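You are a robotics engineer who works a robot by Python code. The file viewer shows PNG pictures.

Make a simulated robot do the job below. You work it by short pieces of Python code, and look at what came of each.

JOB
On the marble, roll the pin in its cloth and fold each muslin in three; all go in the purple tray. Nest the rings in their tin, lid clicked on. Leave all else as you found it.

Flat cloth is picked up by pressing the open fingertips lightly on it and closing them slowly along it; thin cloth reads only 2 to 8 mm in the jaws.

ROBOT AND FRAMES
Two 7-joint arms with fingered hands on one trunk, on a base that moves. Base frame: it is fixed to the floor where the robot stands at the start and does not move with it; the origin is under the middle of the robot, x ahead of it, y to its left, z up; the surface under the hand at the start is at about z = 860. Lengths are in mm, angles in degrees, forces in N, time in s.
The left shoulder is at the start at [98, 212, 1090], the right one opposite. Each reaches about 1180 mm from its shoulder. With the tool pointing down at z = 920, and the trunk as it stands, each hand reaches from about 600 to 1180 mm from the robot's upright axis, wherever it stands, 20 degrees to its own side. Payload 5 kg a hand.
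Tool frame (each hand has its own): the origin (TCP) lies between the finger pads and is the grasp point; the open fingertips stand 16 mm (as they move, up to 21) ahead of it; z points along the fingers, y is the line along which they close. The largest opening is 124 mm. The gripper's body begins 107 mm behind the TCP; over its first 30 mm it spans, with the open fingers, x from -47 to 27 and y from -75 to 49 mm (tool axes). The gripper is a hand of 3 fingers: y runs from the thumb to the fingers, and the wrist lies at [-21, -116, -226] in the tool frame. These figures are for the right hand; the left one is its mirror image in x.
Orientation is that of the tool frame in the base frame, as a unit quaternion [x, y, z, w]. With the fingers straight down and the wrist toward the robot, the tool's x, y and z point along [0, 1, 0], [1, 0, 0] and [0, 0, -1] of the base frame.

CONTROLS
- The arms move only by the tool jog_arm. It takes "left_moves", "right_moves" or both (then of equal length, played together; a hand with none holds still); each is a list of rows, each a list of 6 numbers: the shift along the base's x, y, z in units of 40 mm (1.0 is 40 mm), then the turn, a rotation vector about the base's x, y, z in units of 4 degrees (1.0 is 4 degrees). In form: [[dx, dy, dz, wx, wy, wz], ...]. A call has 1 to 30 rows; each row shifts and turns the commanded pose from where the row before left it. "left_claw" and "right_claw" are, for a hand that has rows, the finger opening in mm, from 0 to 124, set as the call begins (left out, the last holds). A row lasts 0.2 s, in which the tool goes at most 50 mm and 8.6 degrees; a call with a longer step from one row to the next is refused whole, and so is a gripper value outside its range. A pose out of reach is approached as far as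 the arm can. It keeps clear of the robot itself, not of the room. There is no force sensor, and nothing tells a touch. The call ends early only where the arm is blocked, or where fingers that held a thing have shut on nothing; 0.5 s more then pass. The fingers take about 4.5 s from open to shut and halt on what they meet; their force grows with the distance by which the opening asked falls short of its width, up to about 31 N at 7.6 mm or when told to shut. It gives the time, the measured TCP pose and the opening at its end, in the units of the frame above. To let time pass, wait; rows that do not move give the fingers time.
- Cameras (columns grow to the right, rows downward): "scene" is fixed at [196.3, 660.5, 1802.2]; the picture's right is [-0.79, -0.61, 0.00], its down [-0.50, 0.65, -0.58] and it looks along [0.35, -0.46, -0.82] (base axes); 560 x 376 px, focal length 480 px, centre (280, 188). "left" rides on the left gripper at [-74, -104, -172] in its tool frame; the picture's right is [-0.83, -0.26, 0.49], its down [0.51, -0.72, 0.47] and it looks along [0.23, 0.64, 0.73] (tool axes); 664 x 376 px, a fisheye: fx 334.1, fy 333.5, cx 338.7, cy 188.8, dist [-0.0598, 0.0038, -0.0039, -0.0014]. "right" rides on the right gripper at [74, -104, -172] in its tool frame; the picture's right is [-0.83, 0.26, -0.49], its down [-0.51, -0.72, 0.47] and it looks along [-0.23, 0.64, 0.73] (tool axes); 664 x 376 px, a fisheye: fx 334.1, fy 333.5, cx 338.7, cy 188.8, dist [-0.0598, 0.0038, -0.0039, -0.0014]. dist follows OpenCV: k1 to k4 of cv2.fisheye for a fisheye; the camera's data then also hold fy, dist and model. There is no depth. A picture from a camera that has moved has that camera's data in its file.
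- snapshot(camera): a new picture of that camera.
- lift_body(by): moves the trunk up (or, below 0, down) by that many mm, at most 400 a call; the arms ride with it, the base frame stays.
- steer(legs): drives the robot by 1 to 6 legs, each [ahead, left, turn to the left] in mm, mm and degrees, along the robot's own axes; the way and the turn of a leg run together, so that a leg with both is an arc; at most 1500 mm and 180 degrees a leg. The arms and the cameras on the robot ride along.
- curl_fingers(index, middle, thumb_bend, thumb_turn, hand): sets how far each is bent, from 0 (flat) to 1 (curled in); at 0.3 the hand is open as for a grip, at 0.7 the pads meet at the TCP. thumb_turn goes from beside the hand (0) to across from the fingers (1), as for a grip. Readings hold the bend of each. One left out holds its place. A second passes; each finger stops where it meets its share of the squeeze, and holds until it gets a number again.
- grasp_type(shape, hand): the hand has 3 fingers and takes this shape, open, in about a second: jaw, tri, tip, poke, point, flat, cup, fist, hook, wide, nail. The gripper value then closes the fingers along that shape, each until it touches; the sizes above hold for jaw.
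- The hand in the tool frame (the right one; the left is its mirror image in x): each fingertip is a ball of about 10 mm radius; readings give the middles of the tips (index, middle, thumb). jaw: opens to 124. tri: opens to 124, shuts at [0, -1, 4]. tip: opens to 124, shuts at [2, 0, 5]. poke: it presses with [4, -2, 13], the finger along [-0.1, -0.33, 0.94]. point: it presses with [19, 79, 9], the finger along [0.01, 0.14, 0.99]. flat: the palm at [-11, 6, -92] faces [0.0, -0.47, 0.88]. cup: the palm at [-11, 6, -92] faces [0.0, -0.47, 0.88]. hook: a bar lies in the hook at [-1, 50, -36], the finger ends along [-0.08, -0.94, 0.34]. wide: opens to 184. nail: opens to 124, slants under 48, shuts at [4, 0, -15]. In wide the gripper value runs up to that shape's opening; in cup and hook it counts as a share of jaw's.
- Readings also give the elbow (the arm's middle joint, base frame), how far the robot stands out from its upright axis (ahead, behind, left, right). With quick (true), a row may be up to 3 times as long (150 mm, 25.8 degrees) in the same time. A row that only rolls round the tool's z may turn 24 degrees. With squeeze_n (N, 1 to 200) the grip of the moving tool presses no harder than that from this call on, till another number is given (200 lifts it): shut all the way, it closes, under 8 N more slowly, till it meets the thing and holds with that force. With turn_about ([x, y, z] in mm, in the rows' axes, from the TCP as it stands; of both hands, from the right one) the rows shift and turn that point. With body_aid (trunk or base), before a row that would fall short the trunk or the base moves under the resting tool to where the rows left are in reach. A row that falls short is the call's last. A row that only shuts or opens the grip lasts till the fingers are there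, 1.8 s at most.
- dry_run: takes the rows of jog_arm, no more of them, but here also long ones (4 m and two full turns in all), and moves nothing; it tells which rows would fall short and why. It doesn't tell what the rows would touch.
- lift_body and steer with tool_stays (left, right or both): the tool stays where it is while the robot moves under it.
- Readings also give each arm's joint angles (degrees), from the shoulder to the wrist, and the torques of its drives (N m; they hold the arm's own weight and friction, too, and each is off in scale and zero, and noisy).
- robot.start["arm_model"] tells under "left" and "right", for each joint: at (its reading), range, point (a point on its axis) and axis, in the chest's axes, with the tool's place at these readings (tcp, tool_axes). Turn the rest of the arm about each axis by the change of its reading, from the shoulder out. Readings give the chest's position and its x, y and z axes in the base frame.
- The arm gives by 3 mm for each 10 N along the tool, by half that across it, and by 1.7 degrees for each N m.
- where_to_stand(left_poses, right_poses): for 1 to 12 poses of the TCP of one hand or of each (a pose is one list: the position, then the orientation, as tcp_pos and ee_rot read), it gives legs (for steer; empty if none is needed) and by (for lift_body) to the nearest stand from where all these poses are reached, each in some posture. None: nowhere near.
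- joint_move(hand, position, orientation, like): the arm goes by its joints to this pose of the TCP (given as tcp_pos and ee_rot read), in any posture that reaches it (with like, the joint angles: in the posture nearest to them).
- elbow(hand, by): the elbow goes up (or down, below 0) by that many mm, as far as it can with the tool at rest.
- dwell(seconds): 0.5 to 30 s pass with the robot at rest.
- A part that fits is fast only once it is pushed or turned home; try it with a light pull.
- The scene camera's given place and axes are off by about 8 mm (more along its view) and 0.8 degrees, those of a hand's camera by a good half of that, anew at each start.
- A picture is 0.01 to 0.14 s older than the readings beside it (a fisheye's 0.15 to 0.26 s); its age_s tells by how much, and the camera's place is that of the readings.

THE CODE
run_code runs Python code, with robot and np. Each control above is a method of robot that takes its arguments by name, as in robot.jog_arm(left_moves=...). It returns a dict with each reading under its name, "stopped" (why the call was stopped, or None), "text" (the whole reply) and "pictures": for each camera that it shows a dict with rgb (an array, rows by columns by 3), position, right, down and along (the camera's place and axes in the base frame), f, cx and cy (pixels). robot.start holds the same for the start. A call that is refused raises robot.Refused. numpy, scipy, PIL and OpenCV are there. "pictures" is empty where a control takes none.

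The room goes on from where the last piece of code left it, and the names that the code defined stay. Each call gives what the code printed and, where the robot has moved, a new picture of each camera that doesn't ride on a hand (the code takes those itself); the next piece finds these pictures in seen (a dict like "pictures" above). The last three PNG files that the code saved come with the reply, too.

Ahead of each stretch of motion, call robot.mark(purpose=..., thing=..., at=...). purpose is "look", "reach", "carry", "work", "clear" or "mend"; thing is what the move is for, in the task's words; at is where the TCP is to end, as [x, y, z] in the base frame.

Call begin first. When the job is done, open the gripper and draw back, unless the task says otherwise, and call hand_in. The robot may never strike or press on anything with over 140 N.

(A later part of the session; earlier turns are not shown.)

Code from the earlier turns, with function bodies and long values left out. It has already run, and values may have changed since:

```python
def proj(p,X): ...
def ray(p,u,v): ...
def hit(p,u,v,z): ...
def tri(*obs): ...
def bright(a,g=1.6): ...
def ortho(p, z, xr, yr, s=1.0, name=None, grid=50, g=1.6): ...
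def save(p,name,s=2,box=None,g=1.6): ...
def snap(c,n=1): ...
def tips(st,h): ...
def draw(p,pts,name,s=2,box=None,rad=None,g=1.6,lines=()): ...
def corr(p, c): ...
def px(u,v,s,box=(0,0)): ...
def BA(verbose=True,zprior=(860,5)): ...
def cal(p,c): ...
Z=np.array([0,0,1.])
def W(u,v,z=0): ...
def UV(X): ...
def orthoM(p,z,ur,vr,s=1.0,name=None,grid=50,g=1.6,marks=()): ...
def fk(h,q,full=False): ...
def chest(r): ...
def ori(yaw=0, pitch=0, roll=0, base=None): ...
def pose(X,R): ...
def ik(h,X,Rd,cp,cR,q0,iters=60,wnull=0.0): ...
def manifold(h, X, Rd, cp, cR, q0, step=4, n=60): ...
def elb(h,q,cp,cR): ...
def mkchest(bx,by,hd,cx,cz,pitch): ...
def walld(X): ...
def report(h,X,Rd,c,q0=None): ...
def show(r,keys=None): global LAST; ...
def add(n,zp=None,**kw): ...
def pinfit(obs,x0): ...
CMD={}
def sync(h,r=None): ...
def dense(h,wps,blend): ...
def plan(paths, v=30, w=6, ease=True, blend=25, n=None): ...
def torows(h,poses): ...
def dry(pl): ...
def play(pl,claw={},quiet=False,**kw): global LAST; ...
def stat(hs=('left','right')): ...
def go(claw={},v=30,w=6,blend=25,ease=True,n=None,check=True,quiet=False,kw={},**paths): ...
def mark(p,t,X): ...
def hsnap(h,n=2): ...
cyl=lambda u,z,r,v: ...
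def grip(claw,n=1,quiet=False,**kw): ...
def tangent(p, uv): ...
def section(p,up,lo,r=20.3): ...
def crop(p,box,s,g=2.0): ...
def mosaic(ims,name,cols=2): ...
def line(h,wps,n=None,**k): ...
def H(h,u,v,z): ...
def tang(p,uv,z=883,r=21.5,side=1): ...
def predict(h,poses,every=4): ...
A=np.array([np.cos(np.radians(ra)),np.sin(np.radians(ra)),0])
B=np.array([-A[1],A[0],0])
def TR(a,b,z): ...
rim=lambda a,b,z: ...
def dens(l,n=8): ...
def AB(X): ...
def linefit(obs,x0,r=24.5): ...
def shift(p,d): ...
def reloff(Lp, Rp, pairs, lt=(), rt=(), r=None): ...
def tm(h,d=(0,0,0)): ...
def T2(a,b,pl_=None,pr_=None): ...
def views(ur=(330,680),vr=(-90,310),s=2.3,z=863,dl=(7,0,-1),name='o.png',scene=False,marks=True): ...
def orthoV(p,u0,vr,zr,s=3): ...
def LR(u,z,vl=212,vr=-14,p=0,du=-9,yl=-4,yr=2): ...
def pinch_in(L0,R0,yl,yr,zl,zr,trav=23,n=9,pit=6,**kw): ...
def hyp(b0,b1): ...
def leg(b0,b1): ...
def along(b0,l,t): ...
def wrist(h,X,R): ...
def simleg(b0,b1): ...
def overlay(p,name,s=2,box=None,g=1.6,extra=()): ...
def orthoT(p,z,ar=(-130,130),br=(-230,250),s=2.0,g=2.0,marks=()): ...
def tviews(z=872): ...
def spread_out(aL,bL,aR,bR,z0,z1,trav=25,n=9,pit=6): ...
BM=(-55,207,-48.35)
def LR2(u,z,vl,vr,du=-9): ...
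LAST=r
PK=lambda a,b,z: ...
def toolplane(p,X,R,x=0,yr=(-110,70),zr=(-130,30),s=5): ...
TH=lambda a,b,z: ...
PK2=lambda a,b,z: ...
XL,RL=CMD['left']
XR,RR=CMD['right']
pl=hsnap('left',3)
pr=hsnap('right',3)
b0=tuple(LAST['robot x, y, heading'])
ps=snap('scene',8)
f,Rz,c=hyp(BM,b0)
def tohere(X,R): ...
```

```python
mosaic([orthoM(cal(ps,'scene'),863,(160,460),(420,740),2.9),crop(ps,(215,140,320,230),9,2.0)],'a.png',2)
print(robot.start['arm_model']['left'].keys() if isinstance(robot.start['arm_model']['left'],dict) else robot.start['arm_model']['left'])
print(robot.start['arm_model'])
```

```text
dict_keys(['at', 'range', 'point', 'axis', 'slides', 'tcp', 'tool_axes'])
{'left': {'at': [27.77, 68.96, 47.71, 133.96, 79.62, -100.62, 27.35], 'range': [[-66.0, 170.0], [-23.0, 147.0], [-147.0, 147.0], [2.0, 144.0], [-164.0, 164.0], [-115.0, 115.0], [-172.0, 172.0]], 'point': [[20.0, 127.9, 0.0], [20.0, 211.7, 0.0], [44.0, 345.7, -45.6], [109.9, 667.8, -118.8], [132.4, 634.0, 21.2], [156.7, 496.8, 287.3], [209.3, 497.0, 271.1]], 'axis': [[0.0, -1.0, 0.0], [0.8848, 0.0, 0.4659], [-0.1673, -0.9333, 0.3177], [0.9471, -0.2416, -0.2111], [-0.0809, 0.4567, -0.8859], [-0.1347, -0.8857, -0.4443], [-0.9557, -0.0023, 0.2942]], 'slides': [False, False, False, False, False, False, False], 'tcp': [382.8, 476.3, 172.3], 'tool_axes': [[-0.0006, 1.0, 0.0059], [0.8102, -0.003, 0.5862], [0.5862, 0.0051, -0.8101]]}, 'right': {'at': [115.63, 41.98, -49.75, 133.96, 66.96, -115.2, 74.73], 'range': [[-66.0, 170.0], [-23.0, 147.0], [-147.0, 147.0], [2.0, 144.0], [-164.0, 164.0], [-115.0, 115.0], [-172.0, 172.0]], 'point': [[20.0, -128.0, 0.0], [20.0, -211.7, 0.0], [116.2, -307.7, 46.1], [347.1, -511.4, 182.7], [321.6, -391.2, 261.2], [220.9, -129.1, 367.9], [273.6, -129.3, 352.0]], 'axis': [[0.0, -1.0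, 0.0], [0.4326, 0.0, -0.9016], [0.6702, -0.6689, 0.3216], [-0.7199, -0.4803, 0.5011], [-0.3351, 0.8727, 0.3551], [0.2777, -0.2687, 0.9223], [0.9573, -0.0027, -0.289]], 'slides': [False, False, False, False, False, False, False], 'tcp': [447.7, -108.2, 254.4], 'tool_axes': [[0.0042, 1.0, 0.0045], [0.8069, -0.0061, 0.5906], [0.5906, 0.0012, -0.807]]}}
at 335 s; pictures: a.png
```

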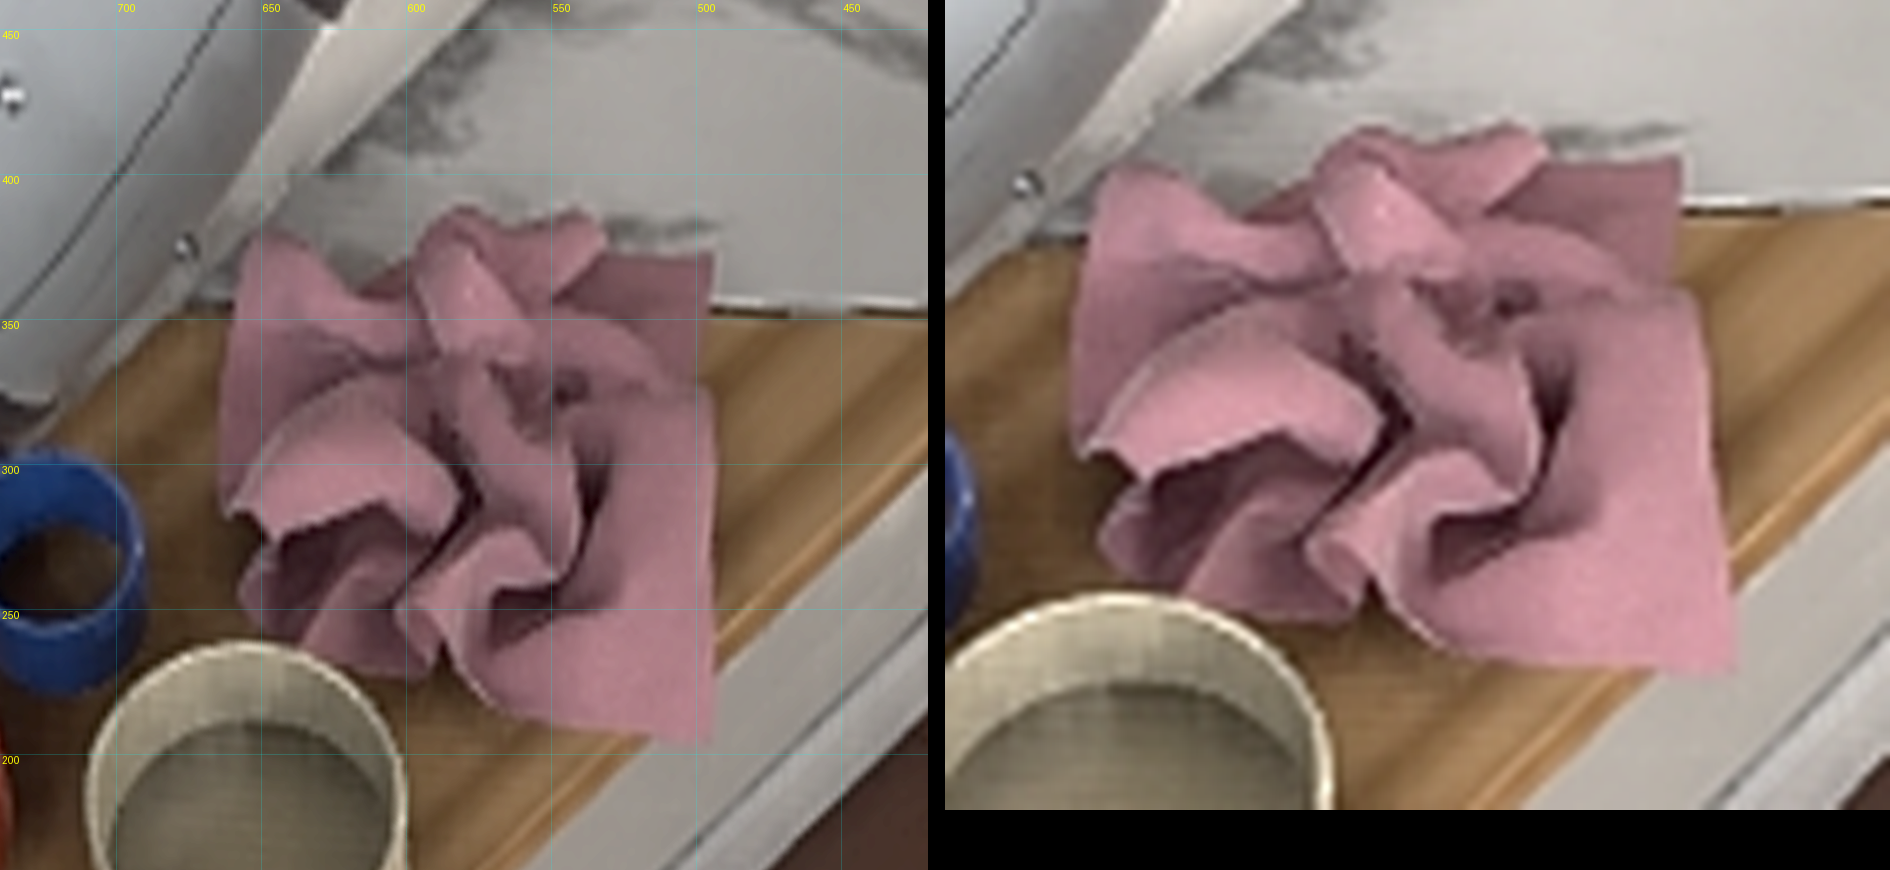

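```python
def THM(u,v,z,yaw,pit,w=40,roll=0):
    R=ori(yaw,pit,roll); return (W(u,v,z)-R@np.array([0,-(w/2+10.2),3.2]),R)
def simstand(B,keys,every=50):
    f,Rz,c=hyp(B,b0)
    paths={h:[(f(X),Rz@R) for X,R in k] for h,k in keys.items()}
    P=plan(paths,40,8,blend=0)
    print(dry(P))
    c=chest(LAST); fi,Rzi,_=hyp(b0,B)
    for h in P:
        q=np.array(LAST[h+'_joint angles'],float)
        for X,R in P[h]:
            q,e=ik(h,X,R,*c,q,20)
            d=[np.linalg.norm(X-k[0]) for k in paths[h]]
            if min(d)<14: E=fi(elb(h,q,*c)); print(h,int(np.argmin(d)),'e %.1f'%e,q.round(),'elb',E.round(),'wall %.0f'%walld(E),'wrist wall %.0f'%walld(fi(wrist(h,X,R))))
    return paths
keys={'left':[(W(170,500,1000),ori(75)),(W(175,505,960),ori(85)),(W(228,530,900),ori(88)),(W(230,532,876),ori(88))],
      'right':[(W(320,440,1000),ori(70,15)),THM(360,504,872,75,22),THM(440,425,872,73,22),(W(440,452,876),ori(75))]}
for B in [(-30,110,-8),(-50,60,0)]:
    print(B); pth=simstand(B,keys); print([ (h,p[0][0].round()) for h,p in pth.items()])
```

```text
(-30, 110, -8)
every row is in reach
left fingertips at the last pose, as now bent (base frame): [[627.0, 709.0, 872.0], [610.0, 718.0, 933.0], [625.0, 703.0, 926.0]]
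right fingertips at the last pose, as now bent (base frame): [[742.0, 534.0, 871.0], [755.0, 513.0, 871.0], [692.0, 494.0, 872.0]]
left 0 e 0.0 [  70.   53.  -73.  140.   32. -108.  101.] elb [ 348.  636. 1178.] wall 420 wrist wall 367
left 0 e 0.0 [  71.   50.  -74.  140.   33. -115.  109.] elb [ 366.  612. 1169.] wall 401 wrist wall 368
left 0 e 0.0 [  73.   49.  -77.  139.   34. -115.  113.] elb [ 372.  608. 1174.] wall 395 wrist wall 364
left 1 e 0.0 [  75.   48.  -83.  136.   35. -115.  120.] elb [ 382.  600. 1182.] wall 384 wrist wall 356
left 1 e 0.0 [  75.   47.  -84.  134.   35. -115.  123.] elb [ 386.  594. 1179.] wall 380 wrist wall 349
left 2 e 0.0 [  73.   43.  -86.  123.   31. -110.  123.] elb [ 397.  564. 1155.] wall 367 wrist wall 293
left 2 e 0.0 [  73.   43.  -86.  122.   31. -109.  123.] elb [ 396.  563. 1152.] wall 368 wrist wall 292
left 3 e 0.0 [  73.   43.  -87.  121.   30. -108.  123.] elb [ 395.  562. 1149.] wall 370 wrist wall 291
left 3 e 0.0 [  72.   43.  -87.  121.   30. -108.  123.] elb [ 394.  562. 1148.] wall 370 wrist wall 291
right 0 e 0.0 [ 101.   42. -107.  128.   28.  -50.   70.] elb [ 307. -450. 1309.] wall 161 wrist wall 314
right 0 e 0.0 [  99.   42. -106.  129.   25.  -53.   74.] elb [ 304. -452. 1300.] wall 159 wrist wall 323
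right 0 e 0.0 [  98.   42. -105.  130.   22.  -57.   77.] elb [ 302. -452. 1291.] wall 158 wrist wall 331
right 0 e 0.0 [  96.   42. -104.  130.   20.  -60.   80.] elb [ 300. -453. 1283.] wall 158 wrist wall 339
right 1 e 0.0 [  85.   37. -104.  110.    2.  -42.   83.] elb [ 312. -415. 1203.] wall 196 wrist wall 252
right 2 e 0.0 [  88.   47. -107.  112.    5.  -35.   81.] elb [ 259. -476. 1236.] wall 132 wrist wall 249
right 2 e 0.0 [  96.   43. -114.  110.   19.  -35.   75.] elb [ 291. -459. 1275.] wall 151 wrist wall 227
right 3 e 0.0 [ 103.   39. -120.  107.   34.  -35.   69.] elb [ 323. -435. 1316.] wall 177 wrist wall 203
right 3 e 0.0 [ 106.   36. -123.  106.   41.  -34.   65.] elb [ 338. -419. 1335.] wall 193 wrist wall 190
[('left', array([ 557.,  731., 1000.])), ('right', array([ 625.,  584., 1000.]))]
(-50, 60, 0)
every row is in reach
left fingertips at the last pose, as now bent (base frame): [[660.0, 676.0, 873.0], [646.0, 688.0, 934.0], [658.0, 671.0, 927.0]]
right fingertips at the last pose, as now bent (base frame): [[750.0, 487.0, 872.0], [759.0, 465.0, 872.0], [694.0, 454.0, 873.0]]
left 0 e 0.0 [  72.   52.  -73.  136.   32. -101.   93.] elb [ 263.  626. 1183.] wall 504 wrist wall 371
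left 0 e 0.0 [  72.   48.  -73.  135.   32. -109.  100.] elb [ 283.  602. 1168.] wall 483 wrist wall 368
left 0 e 0.0 [  71.   47.  -74.  134.   31. -110.  102.] elb [ 284.  597. 1161.] wall 481 wrist wall 364
left 1 e 0.0 [  69.   46.  -74.  132.   29. -112.  106.] elb [ 287.  586. 1147.] wall 479 wrist wall 356
left 1 e 0.0 [  69.   45.  -75.  130.   29. -112.  108.] elb [ 288.  580. 1139.] wall 477 wrist wall 349
left 2 e 0.0 [  67.   39.  -77.  119.   25. -108.  109.] elb [ 304.  544. 1115.] wall 458 wrist wall 293
left 2 e 0.0 [  67.   39.  -77.  118.   24. -107.  109.] elb [ 303.  544. 1112.] wall 460 wrist wall 292
left 3 e 0.0 [  66.   39.  -78.  117.   24. -106.  109.] elb [ 302.  543. 1109.] wall 461 wrist wall 291
left 3 e 0.0 [  66.   39.  -78.  117.   23. -106.  109.] elb [ 301.  542. 1107.] wall 462 wrist wall 291
right 0 e 0.0 [ 100.   43. -107.  129.   24.  -57.   78.] elb [ 353. -458. 1304.] wall 155 wrist wall 324
right 0 e 0.0 [  98.   44. -106.  129.   21.  -61.   82.] elb [ 351. -459. 1296.] wall 154 wrist wall 332
right 0 e 0.0 [  97.   44. -105.  130.   19.  -65.   85.] elb [ 349. -459. 1288.] wall 154 wrist wall 339
right 1 e 0.0 [  86.   39. -106.  110.    1.  -47.   89.] elb [ 356. -427. 1214.] wall 186 wrist wall 252
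right 2 e 0.0 [  89.   50. -108.  113.    2.  -40.   87.] elb [ 304. -496. 1243.] wall 114 wrist wall 249
right 2 e 0.0 [  95.   47. -113.  111.   17.  -40.   80.] elb [ 329. -479. 1276.] wall 133 wrist wall 227
right 3 e 0.0 [ 101.   43. -119.  109.   32.  -39.   73.] elb [ 355. -456. 1309.] wall 157 wrist wall 203
right 3 e 0.0 [ 104.   41. -121.  107.   39.  -39.   70.] elb [ 367. -442. 1325.] wall 172 wrist wall 190
[('left', array([ 594.,  708., 1000.])), ('right', array([ 641.,  553., 1000.]))]
at 335 s; pictures: scene
```

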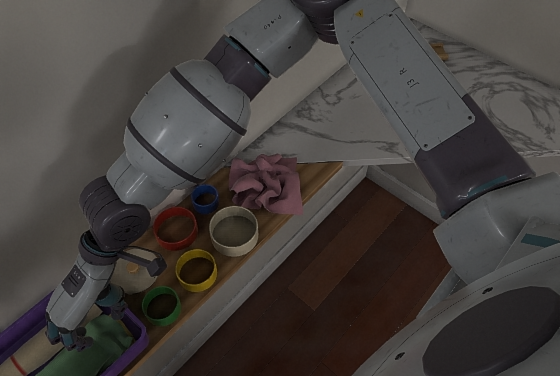

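```python
BP=(-30,160,-12)
keys={'left':[(W(175,520,995),ori(10)),(W(185,520,960),ori(5)),(W(255,516,900),ori(0)),(W(257,516,876),ori(0))],
      'right':[(W(325,445,995),ori(70,15)),THM(360,504,872,75,22),THM(440,425,872,73,22),(W(440,452,876),ori(75))]}
pth=simstand(BP,keys); print([ (h,p[0][0].round(),AB(p[0][0]).round()) for h,p in pth.items()])
print(leg(b0,BP)); print([np.round(along(b0,leg(b0,BP),t)) for t in np.linspace(0,1,8)])
```

```text
every row is in reach
left fingertips at the last pose, as now bent (base frame): [[629.0, 668.0, 873.0], [636.0, 686.0, 934.0], [623.0, 669.0, 927.0]]
right fingertips at the last pose, as now bent (base frame): [[752.0, 532.0, 872.0], [766.0, 513.0, 872.0], [704.0, 488.0, 873.0]]
left 0 e 0.0 [ 73.  68. -75. 137.  46. -61.  47.] elb [ 322.  739. 1243.] wall 452 wrist wall 316
left 0 e 0.0 [ 73.  67. -76. 137.  44. -62.  49.] elb [ 327.  733. 1236.] wall 447 wrist wall 319
left 1 e 0.0 [ 71.  66. -77. 135.  43. -59.  46.] elb [ 328.  730. 1230.] wall 446 wrist wall 311
left 1 e 0.0 [ 71.  65. -77. 133.  43. -57.  44.] elb [ 331.  727. 1225.] wall 443 wrist wall 305
left 2 e 0.0 [ 70.  56. -80. 122.  42. -53.  38.] elb [ 371.  674. 1183.] wall 400 wrist wall 252
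left 2 e 0.0 [ 69.  56. -80. 121.  41. -52.  38.] elb [ 371.  673. 1180.] wall 400 wrist wall 252
left 3 e 0.0 [ 69.  55. -80. 121.  41. -52.  38.] elb [ 370.  671. 1176.] wall 400 wrist wall 251
left 3 e 0.0 [ 69.  55. -81. 120.  40. -52.  38.] elb [ 370.  670. 1174.] wall 400 wrist wall 251
right 0 e 0.0 [ 101.   43. -108.  126.   29.  -45.   67.] elb [ 259. -428. 1311.] wall 180 wrist wall 312
right 0 e 0.0 [  97.   44. -105.  128.   23.  -52.   74.] elb [ 250. -433. 1290.] wall 174 wrist wall 328
right 1 e 0.0 [  84.   38. -103.  109.    4.  -37.   78.] elb [ 269. -393. 1201.] wall 215 wrist wall 252
right 2 e 0.0 [  88.   47. -106.  109.    8.  -29.   76.] elb [ 218. -445. 1237.] wall 160 wrist wall 249
right 2 e 0.0 [  97.   43. -115.  107.   22.  -30.   70.] elb [ 255. -429. 1284.] wall 179 wrist wall 227
right 3 e 0.0 [ 105.   38. -123.  105.   37.  -29.   65.] elb [ 291. -402. 1331.] wall 208 wrist wall 203
right 3 e 0.0 [ 109.   34. -127.  103.   45.  -28.   61.] elb [ 309. -384. 1354.] wall 227 wrist wall 190
[('left', array([571., 729., 995.]), array([-102., 2597.,  995.])), ('right', array([639., 575., 995.]), array([  -26., -9998.,   995.]))]
[-22.700163506006373, -439.8919495950149, -8.8]
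[array([ 51., 593.,  -3.]), array([ 43., 530.,  -4.]), array([ 34., 468.,  -6.]), array([ 24., 406.,  -7.]), array([ 13., 344.,  -8.]), array([ -0., 282.,  -9.]), array([-14., 221., -11.]), array([-30., 160., -12.])]
at 335 s; pictures: scene
```

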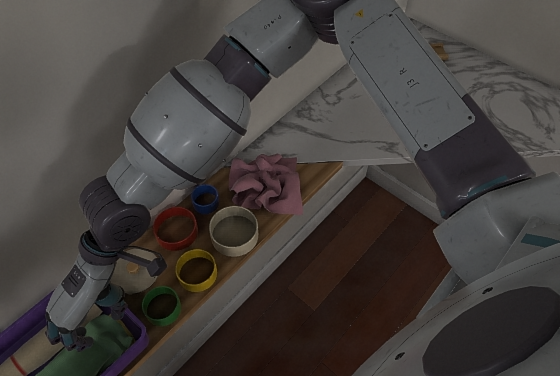

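```python
B=np.cross(Z,A); print(AB(CMD['left'][0]),AB(CMD['right'][0]))
assert abs(AB(CMD['left'][0])[1]-70)<0.5
mark('reach','pink muslin',THM(360,504,872,75,22)[0])
r=robot.grasp_type(shape='jaw',hand='left'); LAST=r; print(r['left_tcp_pos'],r['left_grip_width'],CMD['left'][0])
go(left=[pth['left'][0]],right=[pth['right'][0]],claw={'left':44,'right':40},v=30,w=7)
b0=tuple(LAST['robot x, y, heading']); simleg(b0,BP)
```

```text
[-55.  70. 985.] [ -50. -135.  985.]
[625.1, 845.6, 985.6] 114.3 [625.18444944 846.09432141 985.        ]
t338.3 left uvz [-164.6  910.3  995.1] err [ 0.5 -0.4  0.1] [-0.  -0.1  0.1] w 42.6 tips [[-9.1, 31.8, 5.0], [14.9, 32.7, 4.8], [0.3, -32.8, 4.9]] 
    q [ 71.  67. -73. 138.  44. -64.  50.] tq [22.73, 13.09, 12.01, 4.15, -0.59, 1.32, 0.26] elb [-698. 1041. 1233.] wall 488
t338.3 right uvz [ -6.1 859.9 995.8] err [-0.7  0.4  0.8] [0.  0.1 0.1] w 39.4 tips [[8.4, 27.9, 4.7], [-15.7, 30.0, 4.9], [-0.2, -31.4, 4.2]] 
    q [  95.   44. -103.  128.   22.  -54.   74.] tq [28.55, 2.4, 18.14, 4.83, -1.3, 0.58, -0.03] elb [ 240.  340. 1276.] wall 320
leg [ -22.7 -439.9   -8.8]
[ 51. 593.  -3.] left tcp [571. 729. 995.] wr 298 el 488 | right tcp [639. 575. 995.] wr 257 el 320 |
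[ 42. 520.  -5.] left tcp [565. 642. 995.] wr 297 el 476 | right tcp [629. 487. 995.] wr 264 el 338 |
[ 31. 447.  -6.] left tcp [558. 556. 995.] wr 297 el 467 | right tcp [618. 400. 995.] wr 273 el 358 |
[ 19. 375.  -8.] left tcp [548. 470. 995.] wr 300 el 459 | right tcp [604. 312. 995.] wr 284 el 381 |
[  4. 303.  -9.] left tcp [536. 385. 995.] wr 305 el 454 | right tcp [587. 225. 995.] wr 298 el 333 |
[-12. 231. -11.] left tcp [521. 300. 995.] wr 313 el 450 | right tcp [569. 139. 995.] wr 314 el 252 |
[-30. 160. -12.] left tcp [505. 215. 995.] wr 322 el 449 | right tcp [549.  53. 995.] wr 332 el 172 |
at 338 s; pictures: scene
```

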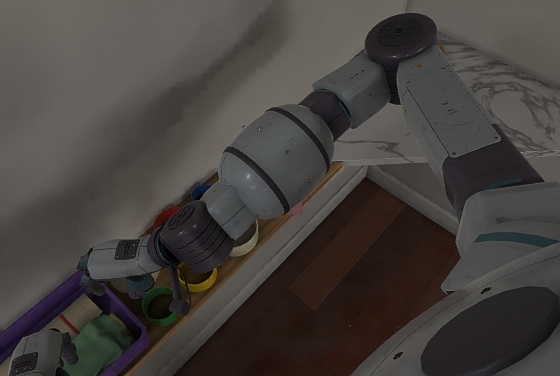

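```python
KEEP={'l1':hsnap('left',3),'r1':hsnap('right',3)}
r=robot.steer(legs=[leg(b0,BP)]); LAST=r; sync('left'); sync('right'); print(r['stopped'],r['robot x, y, heading']); stat()
pl=hsnap('left',3);pr=hsnap('right',3);ps=snap('scene',3)
mosaic([crop(pl,(0,0,664,376),1.45,1.8),crop(pr,(0,0,664,376),1.45,1.8),crop(KEEP['l1'],(0,0,664,376),1.45,1.8),crop(KEEP['r1'],(0,0,664,376),1.45,1.8)],'a.png',2)
views((160,460),(400,720),2.9,862,dl=(0,0,0),scene=False)
```

```text
None [-24.8, 150.0, -12.1]
t342.9 left uvz [178.8 515.7 994.7] err [0. 0. 0.] [0. 0. 0.] w 42.6 tips [[-9.1, 31.8, 5.0], [14.9, 32.7, 4.8], [0.3, -32.8, 4.9]] 
    q [ 71.  67. -73. 138.  44. -64.  49.] tq [22.26, 12.92, 13.1, 3.83, -0.73, 1.09, 0.13] elb [-329.  724. 1233.] wall 452
t342.9 right uvz [328.2 441.6 995.2] err [0. 0. 0.] [ 0.  0. -0.] w 39.4 tips [[8.4, 27.9, 4.7], [-15.7, 30.0, 4.9], [-0.2, -31.4, 4.2]] 
    q [  95.   44. -103.  128.   22.  -54.   74.] tq [29.02, 2.52, 17.78, 5.36, -1.22, 0.58, -0.06] elb [ 494. -109. 1276.] wall 165
at 343 s; pictures: scene, a.png, o.png
```

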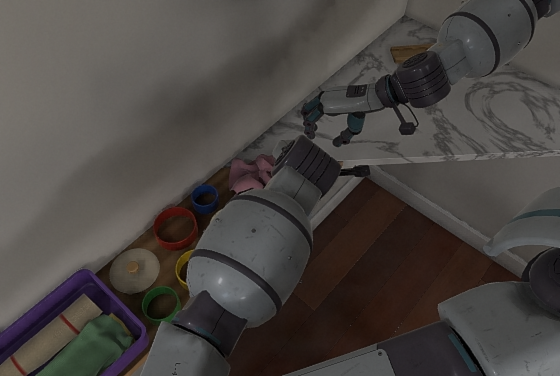

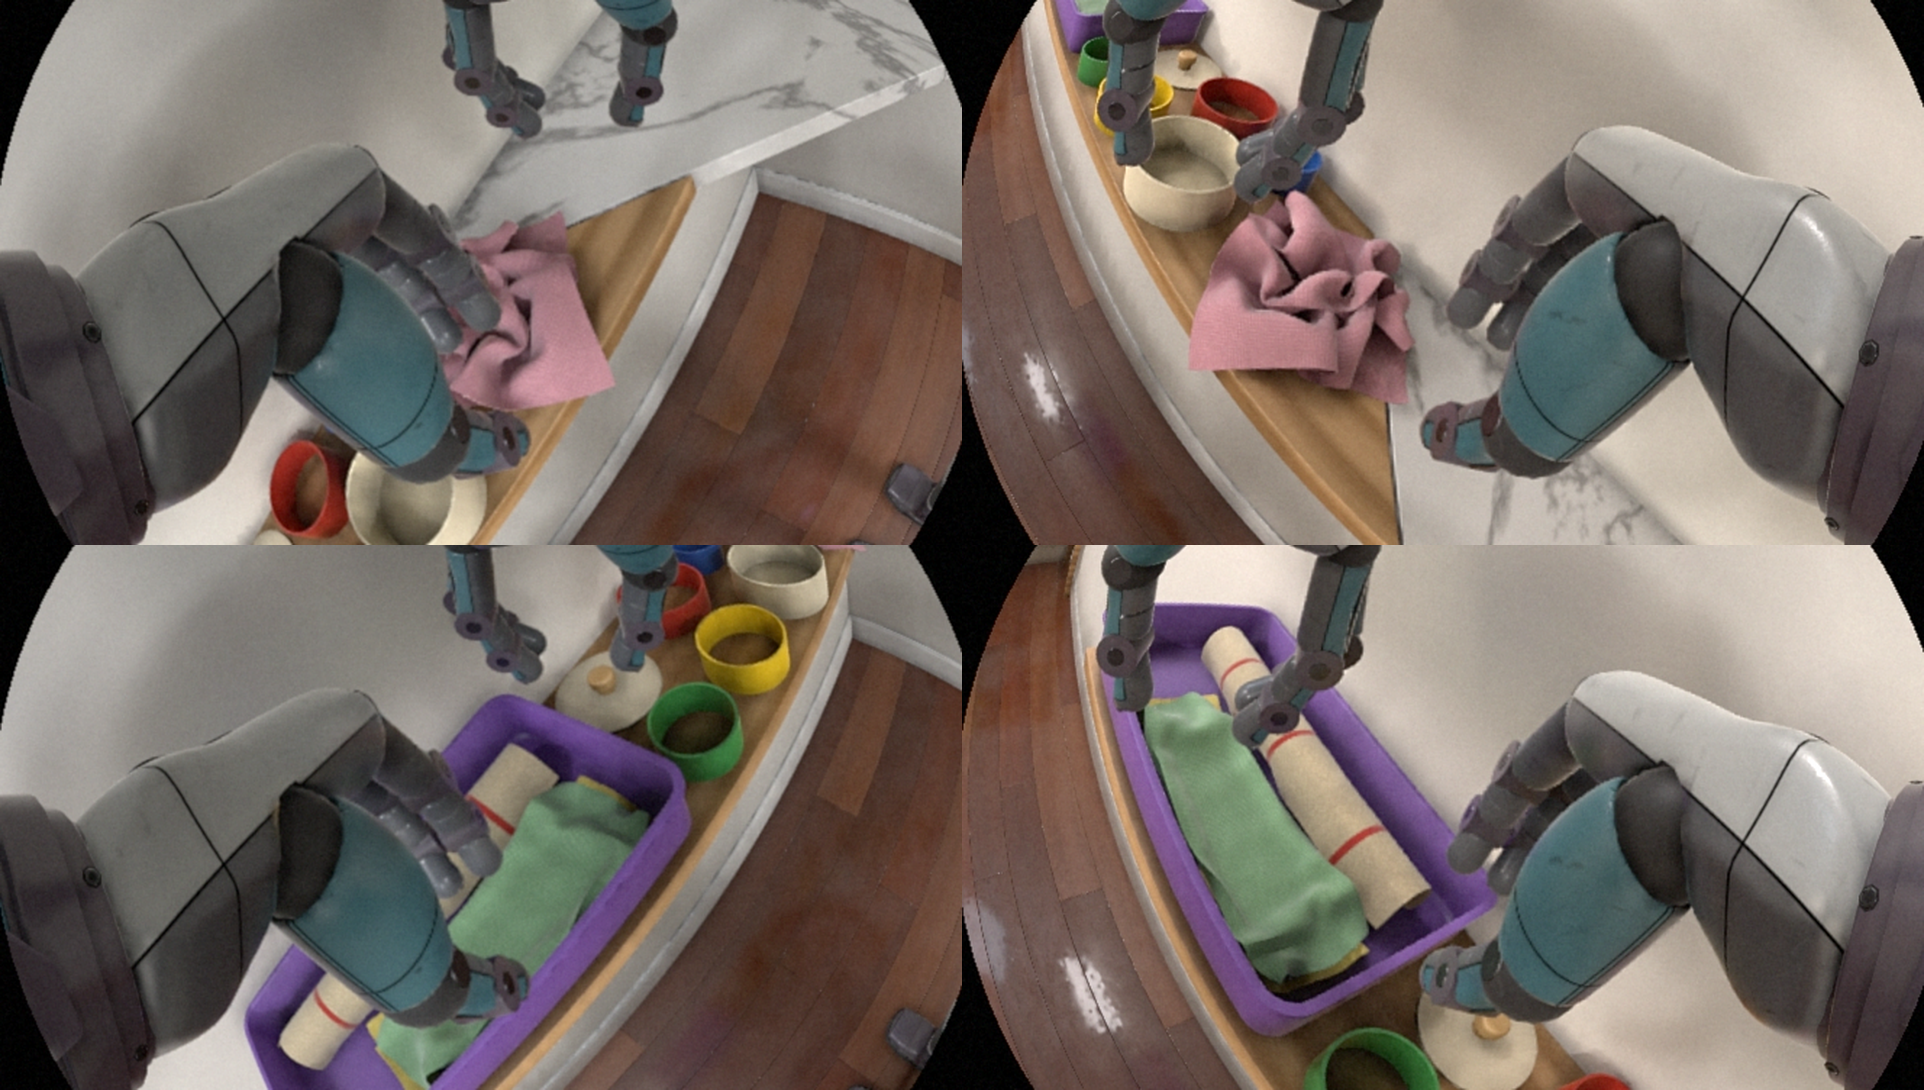

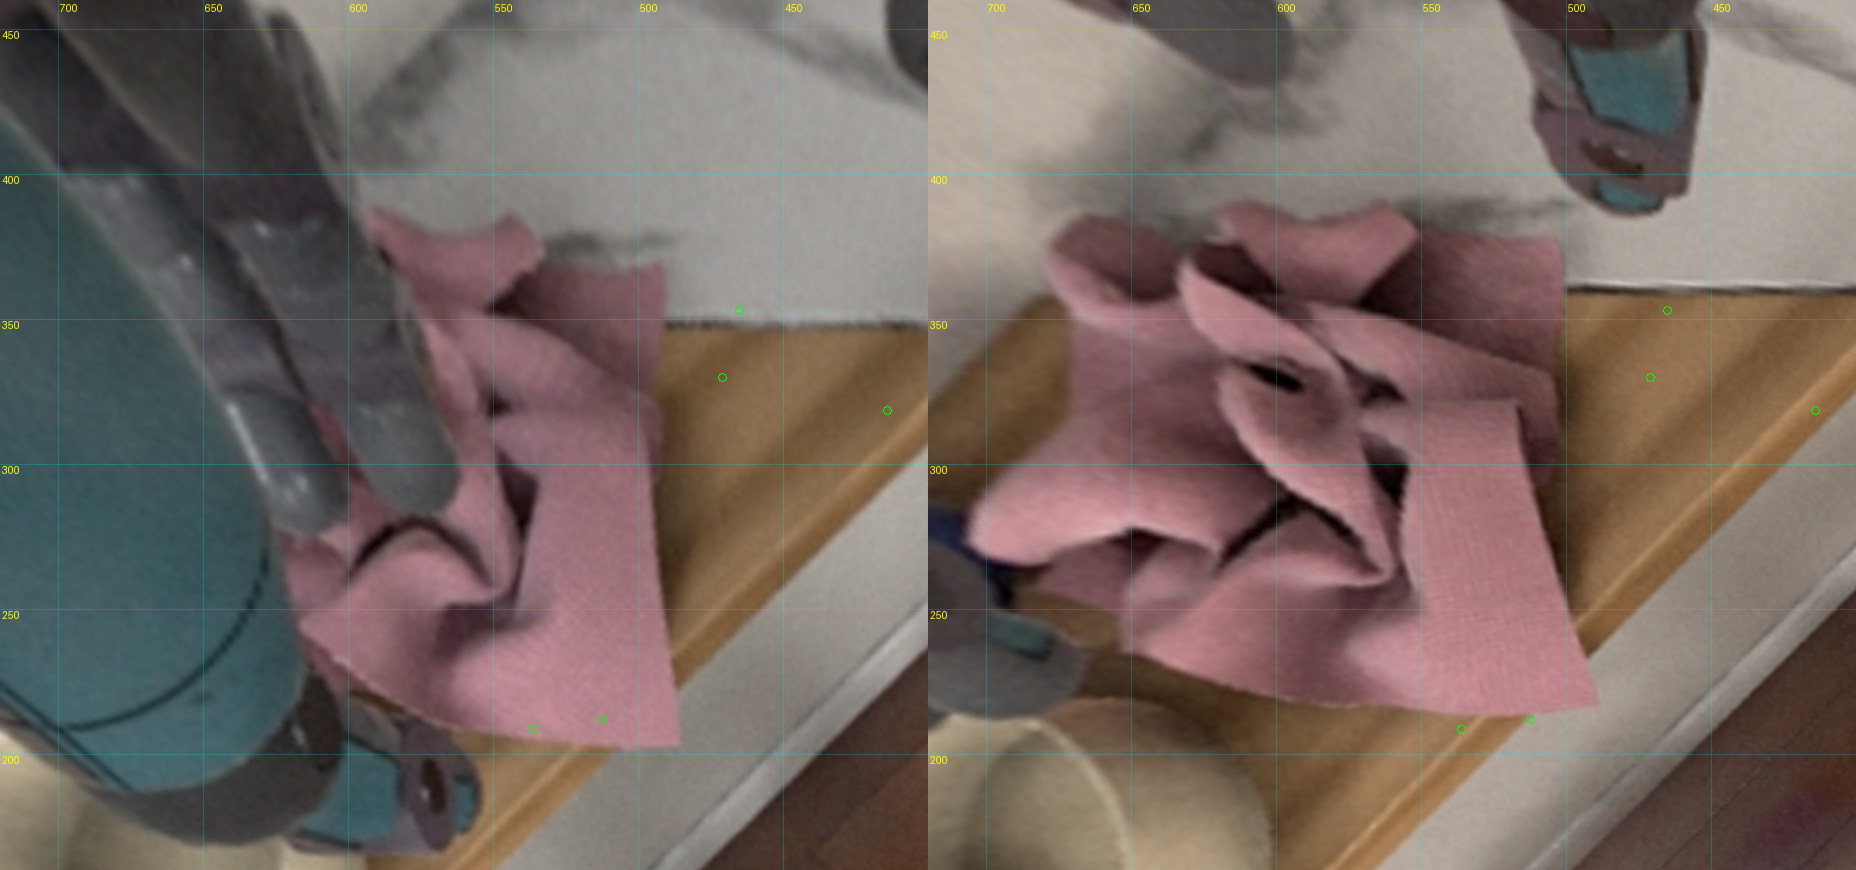

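```python
go(right=[THM(362,500,925,75,22),THM(367,508,892,75,22)],v=[25,12],w=5)
print([UV(t).round(1) for t in tips(LAST,'right')])
pl=hsnap('left',3);pr=hsnap('right',3);ps=snap('scene',3)
mosaic([crop(pl,(280,80,480,300),4,1.8),crop(pr,(170,130,400,350),4,1.8)],'a.png',2)
views((260,460),(420,640),4,862,dl=(0,0,0),scene=False)
```

```text
t345.0 right uvz [373.6 533.3 906.3] err [-0.4 -0.5  0. ] [-0.1  0.1 -0.1] w 39.4 tips [[8.4, 27.9, 4.7], [-15.7, 30.0, 4.9], [-0.2, -31.4, 4.2]] 
    q [  85.   37. -101.  109.    8.  -38.   75.] tq [32.51, 3.83, 19.69, 6.41, -1.14, 0.48, -0.02] elb [ 479.  -58. 1206.] wall 212
[array([372.7, 562.2, 912.4]), array([396.5, 557.9, 912.9]), array([366.6, 506.7, 890.7])]
at 345 s; pictures: scene, a.png, o.png
```

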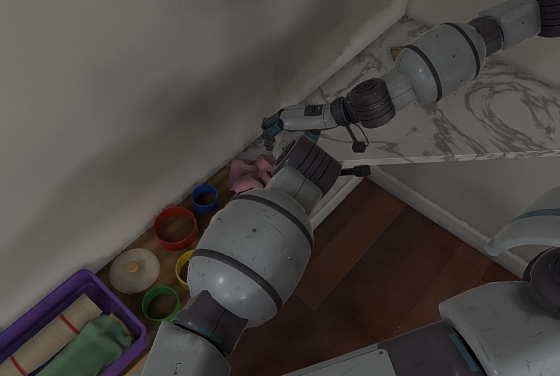

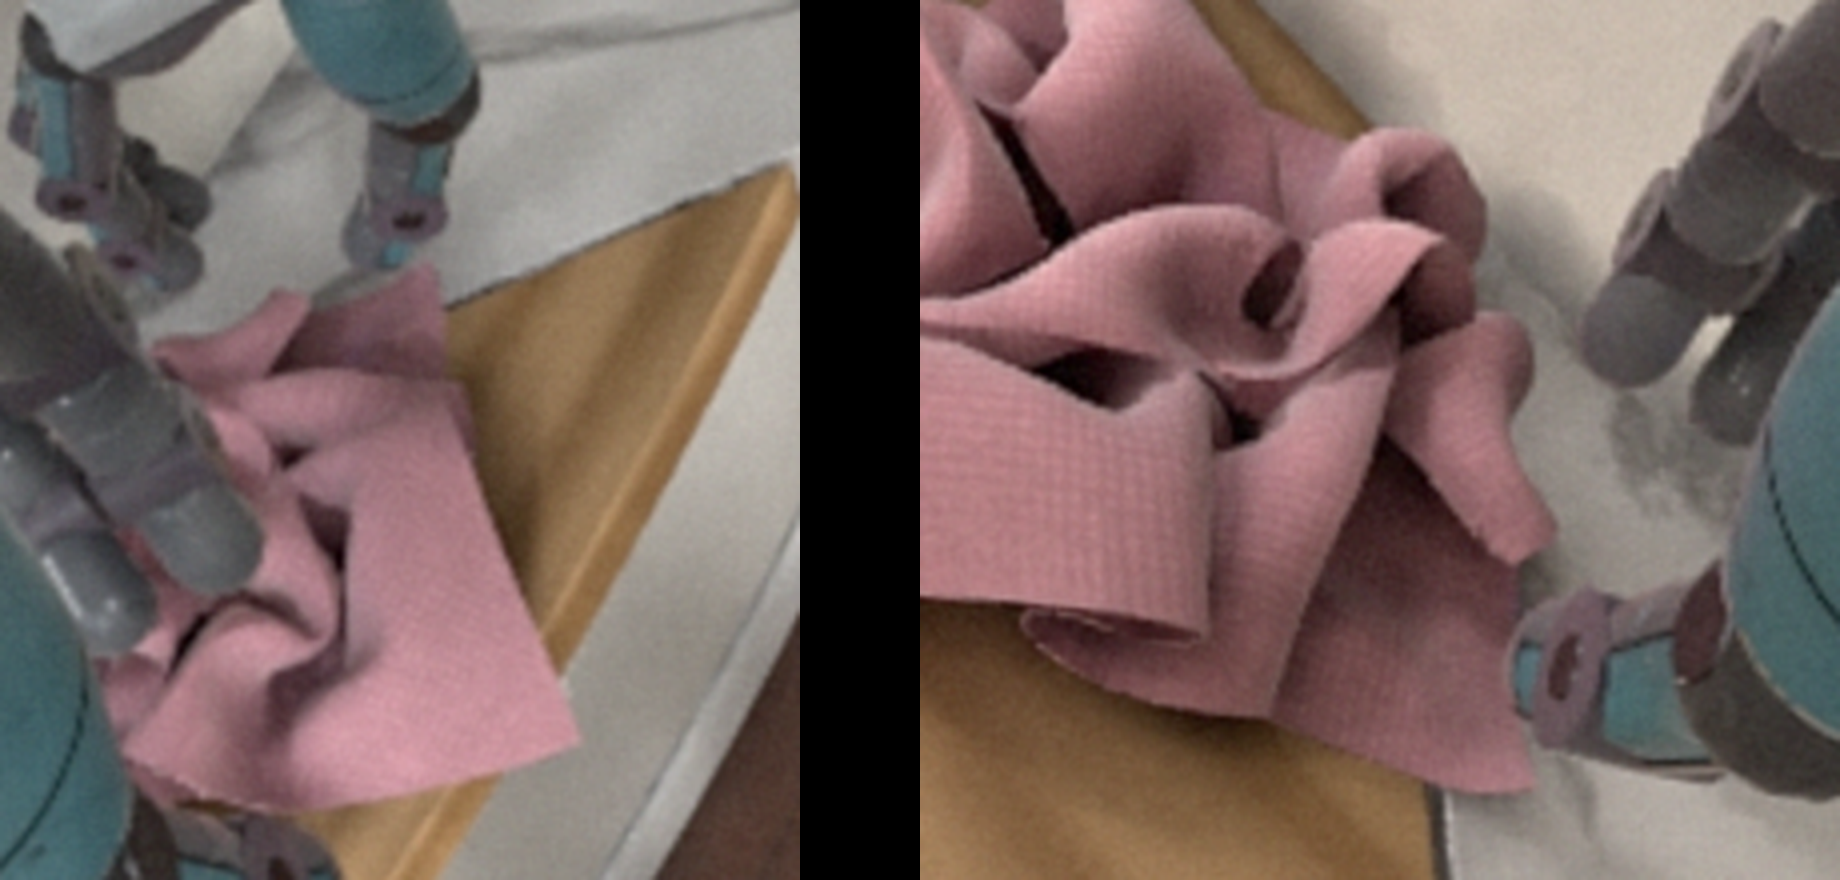

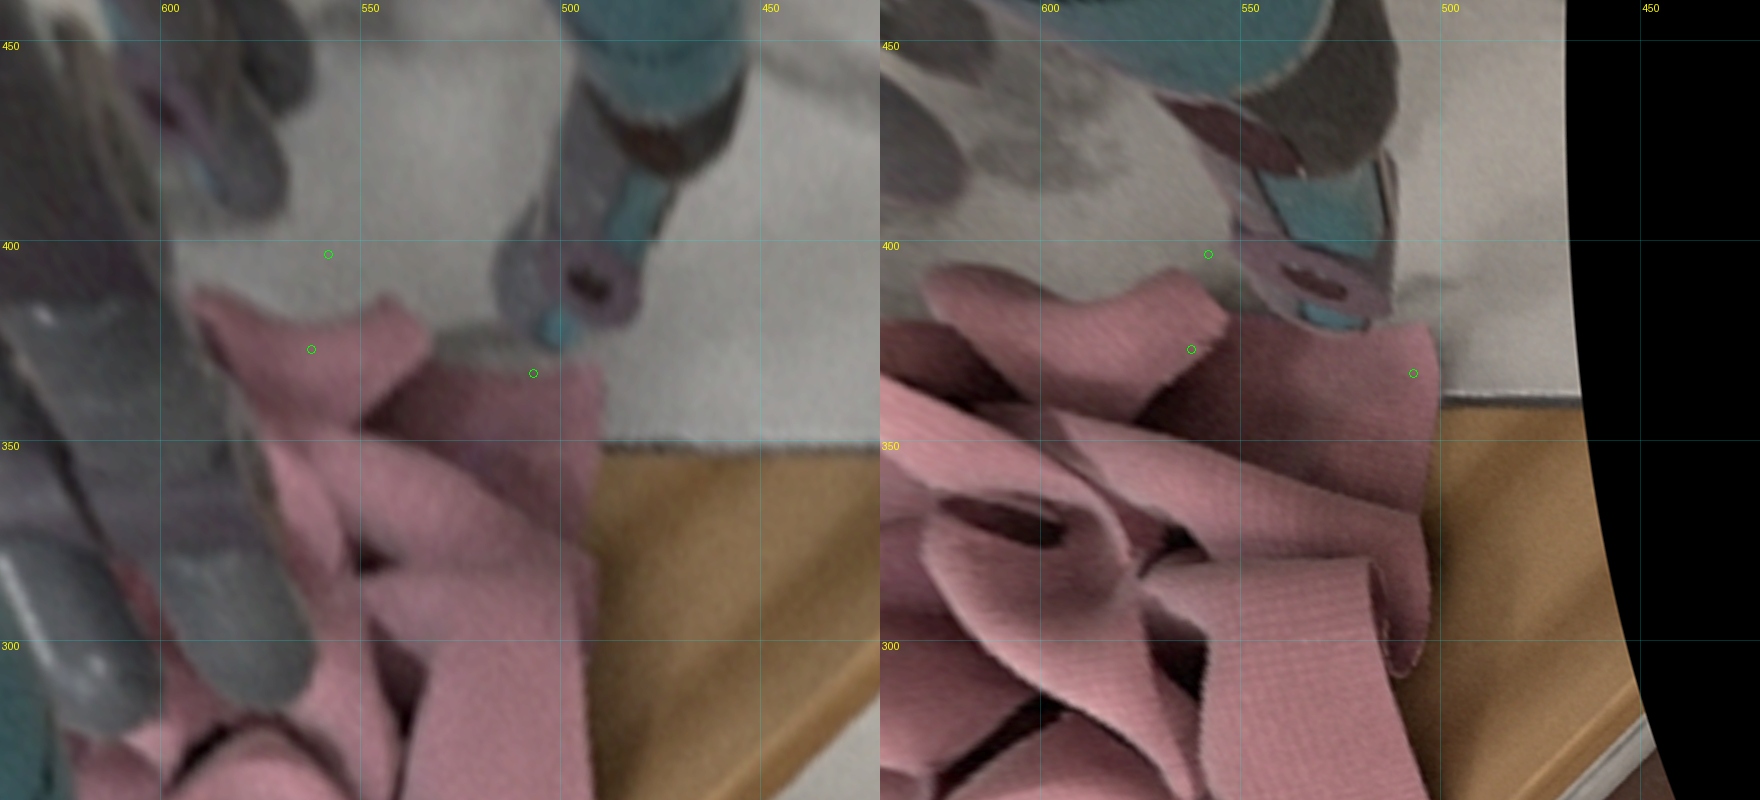

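```python
mark('work','pink muslin',THM(460,410,873,73,22)[0])
go(right=[THM(366.5,513,873,75,22)],v=8,w=5)
print([UV(t).round(1) for t in tips(LAST,'right')])
go(right=[THM(400,485,873,75,22),THM(460,410,873,73,22)],v=13,w=5)
print([UV(t).round(1) for t in tips(LAST,'right')])
pl=hsnap('left',3);pr=hsnap('right',3);ps=snap('scene',3)
mosaic([crop(pl,(240,40,500,320),3.4,1.8),crop(pr,(100,60,400,350),3.2,1.8)],'a.png',2)
views((180,520),(360,700),2.7,862,dl=(0,0,0),scene=False)
```

```text
t346.1 right uvz [373.3 536.9 890.8] err [-0.1 -1.9  3.5] [-0.3  0.2 -0.2] w 39.7 tips [[8.4, 27.9, 4.7], [-15.7, 30.0, 4.9], [0.2, -29.7, 4.0]] 
    q [  84.   36. -101.  107.    7.  -37.   75.] tq [29.93, 2.58, 16.13, 5.57, -0.75, 0.38, -0.16] elb [ 475.  -53. 1193.] wall 219
[array([372.4, 565.8, 896.7]), array([396.2, 561.5, 897.3]), array([366.3, 511.8, 876.1])]
t348.8 right uvz [465.5 435.9 890.9] err [-2.3  0.3  3.6] [-0.1  0.3  0.2] w 40.3 tips [[8.4, 27.9, 4.7], [-15.7, 30.0, 4.9], [0.2, -29.7, 4.0]] 
    q [  85.   50. -102.  109.    7.  -27.   74.] tq [24.88, 8.31, 14.12, 3.53, -0.43, -0.39, -0.42] elb [ 476. -161. 1223.] wall 141
[array([465.5, 464.8, 897. ]), array([489.1, 459.8, 897.4]), array([457.7, 411.1, 876.1])]
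at 349 s; pictures: scene, a.png, o.png
```

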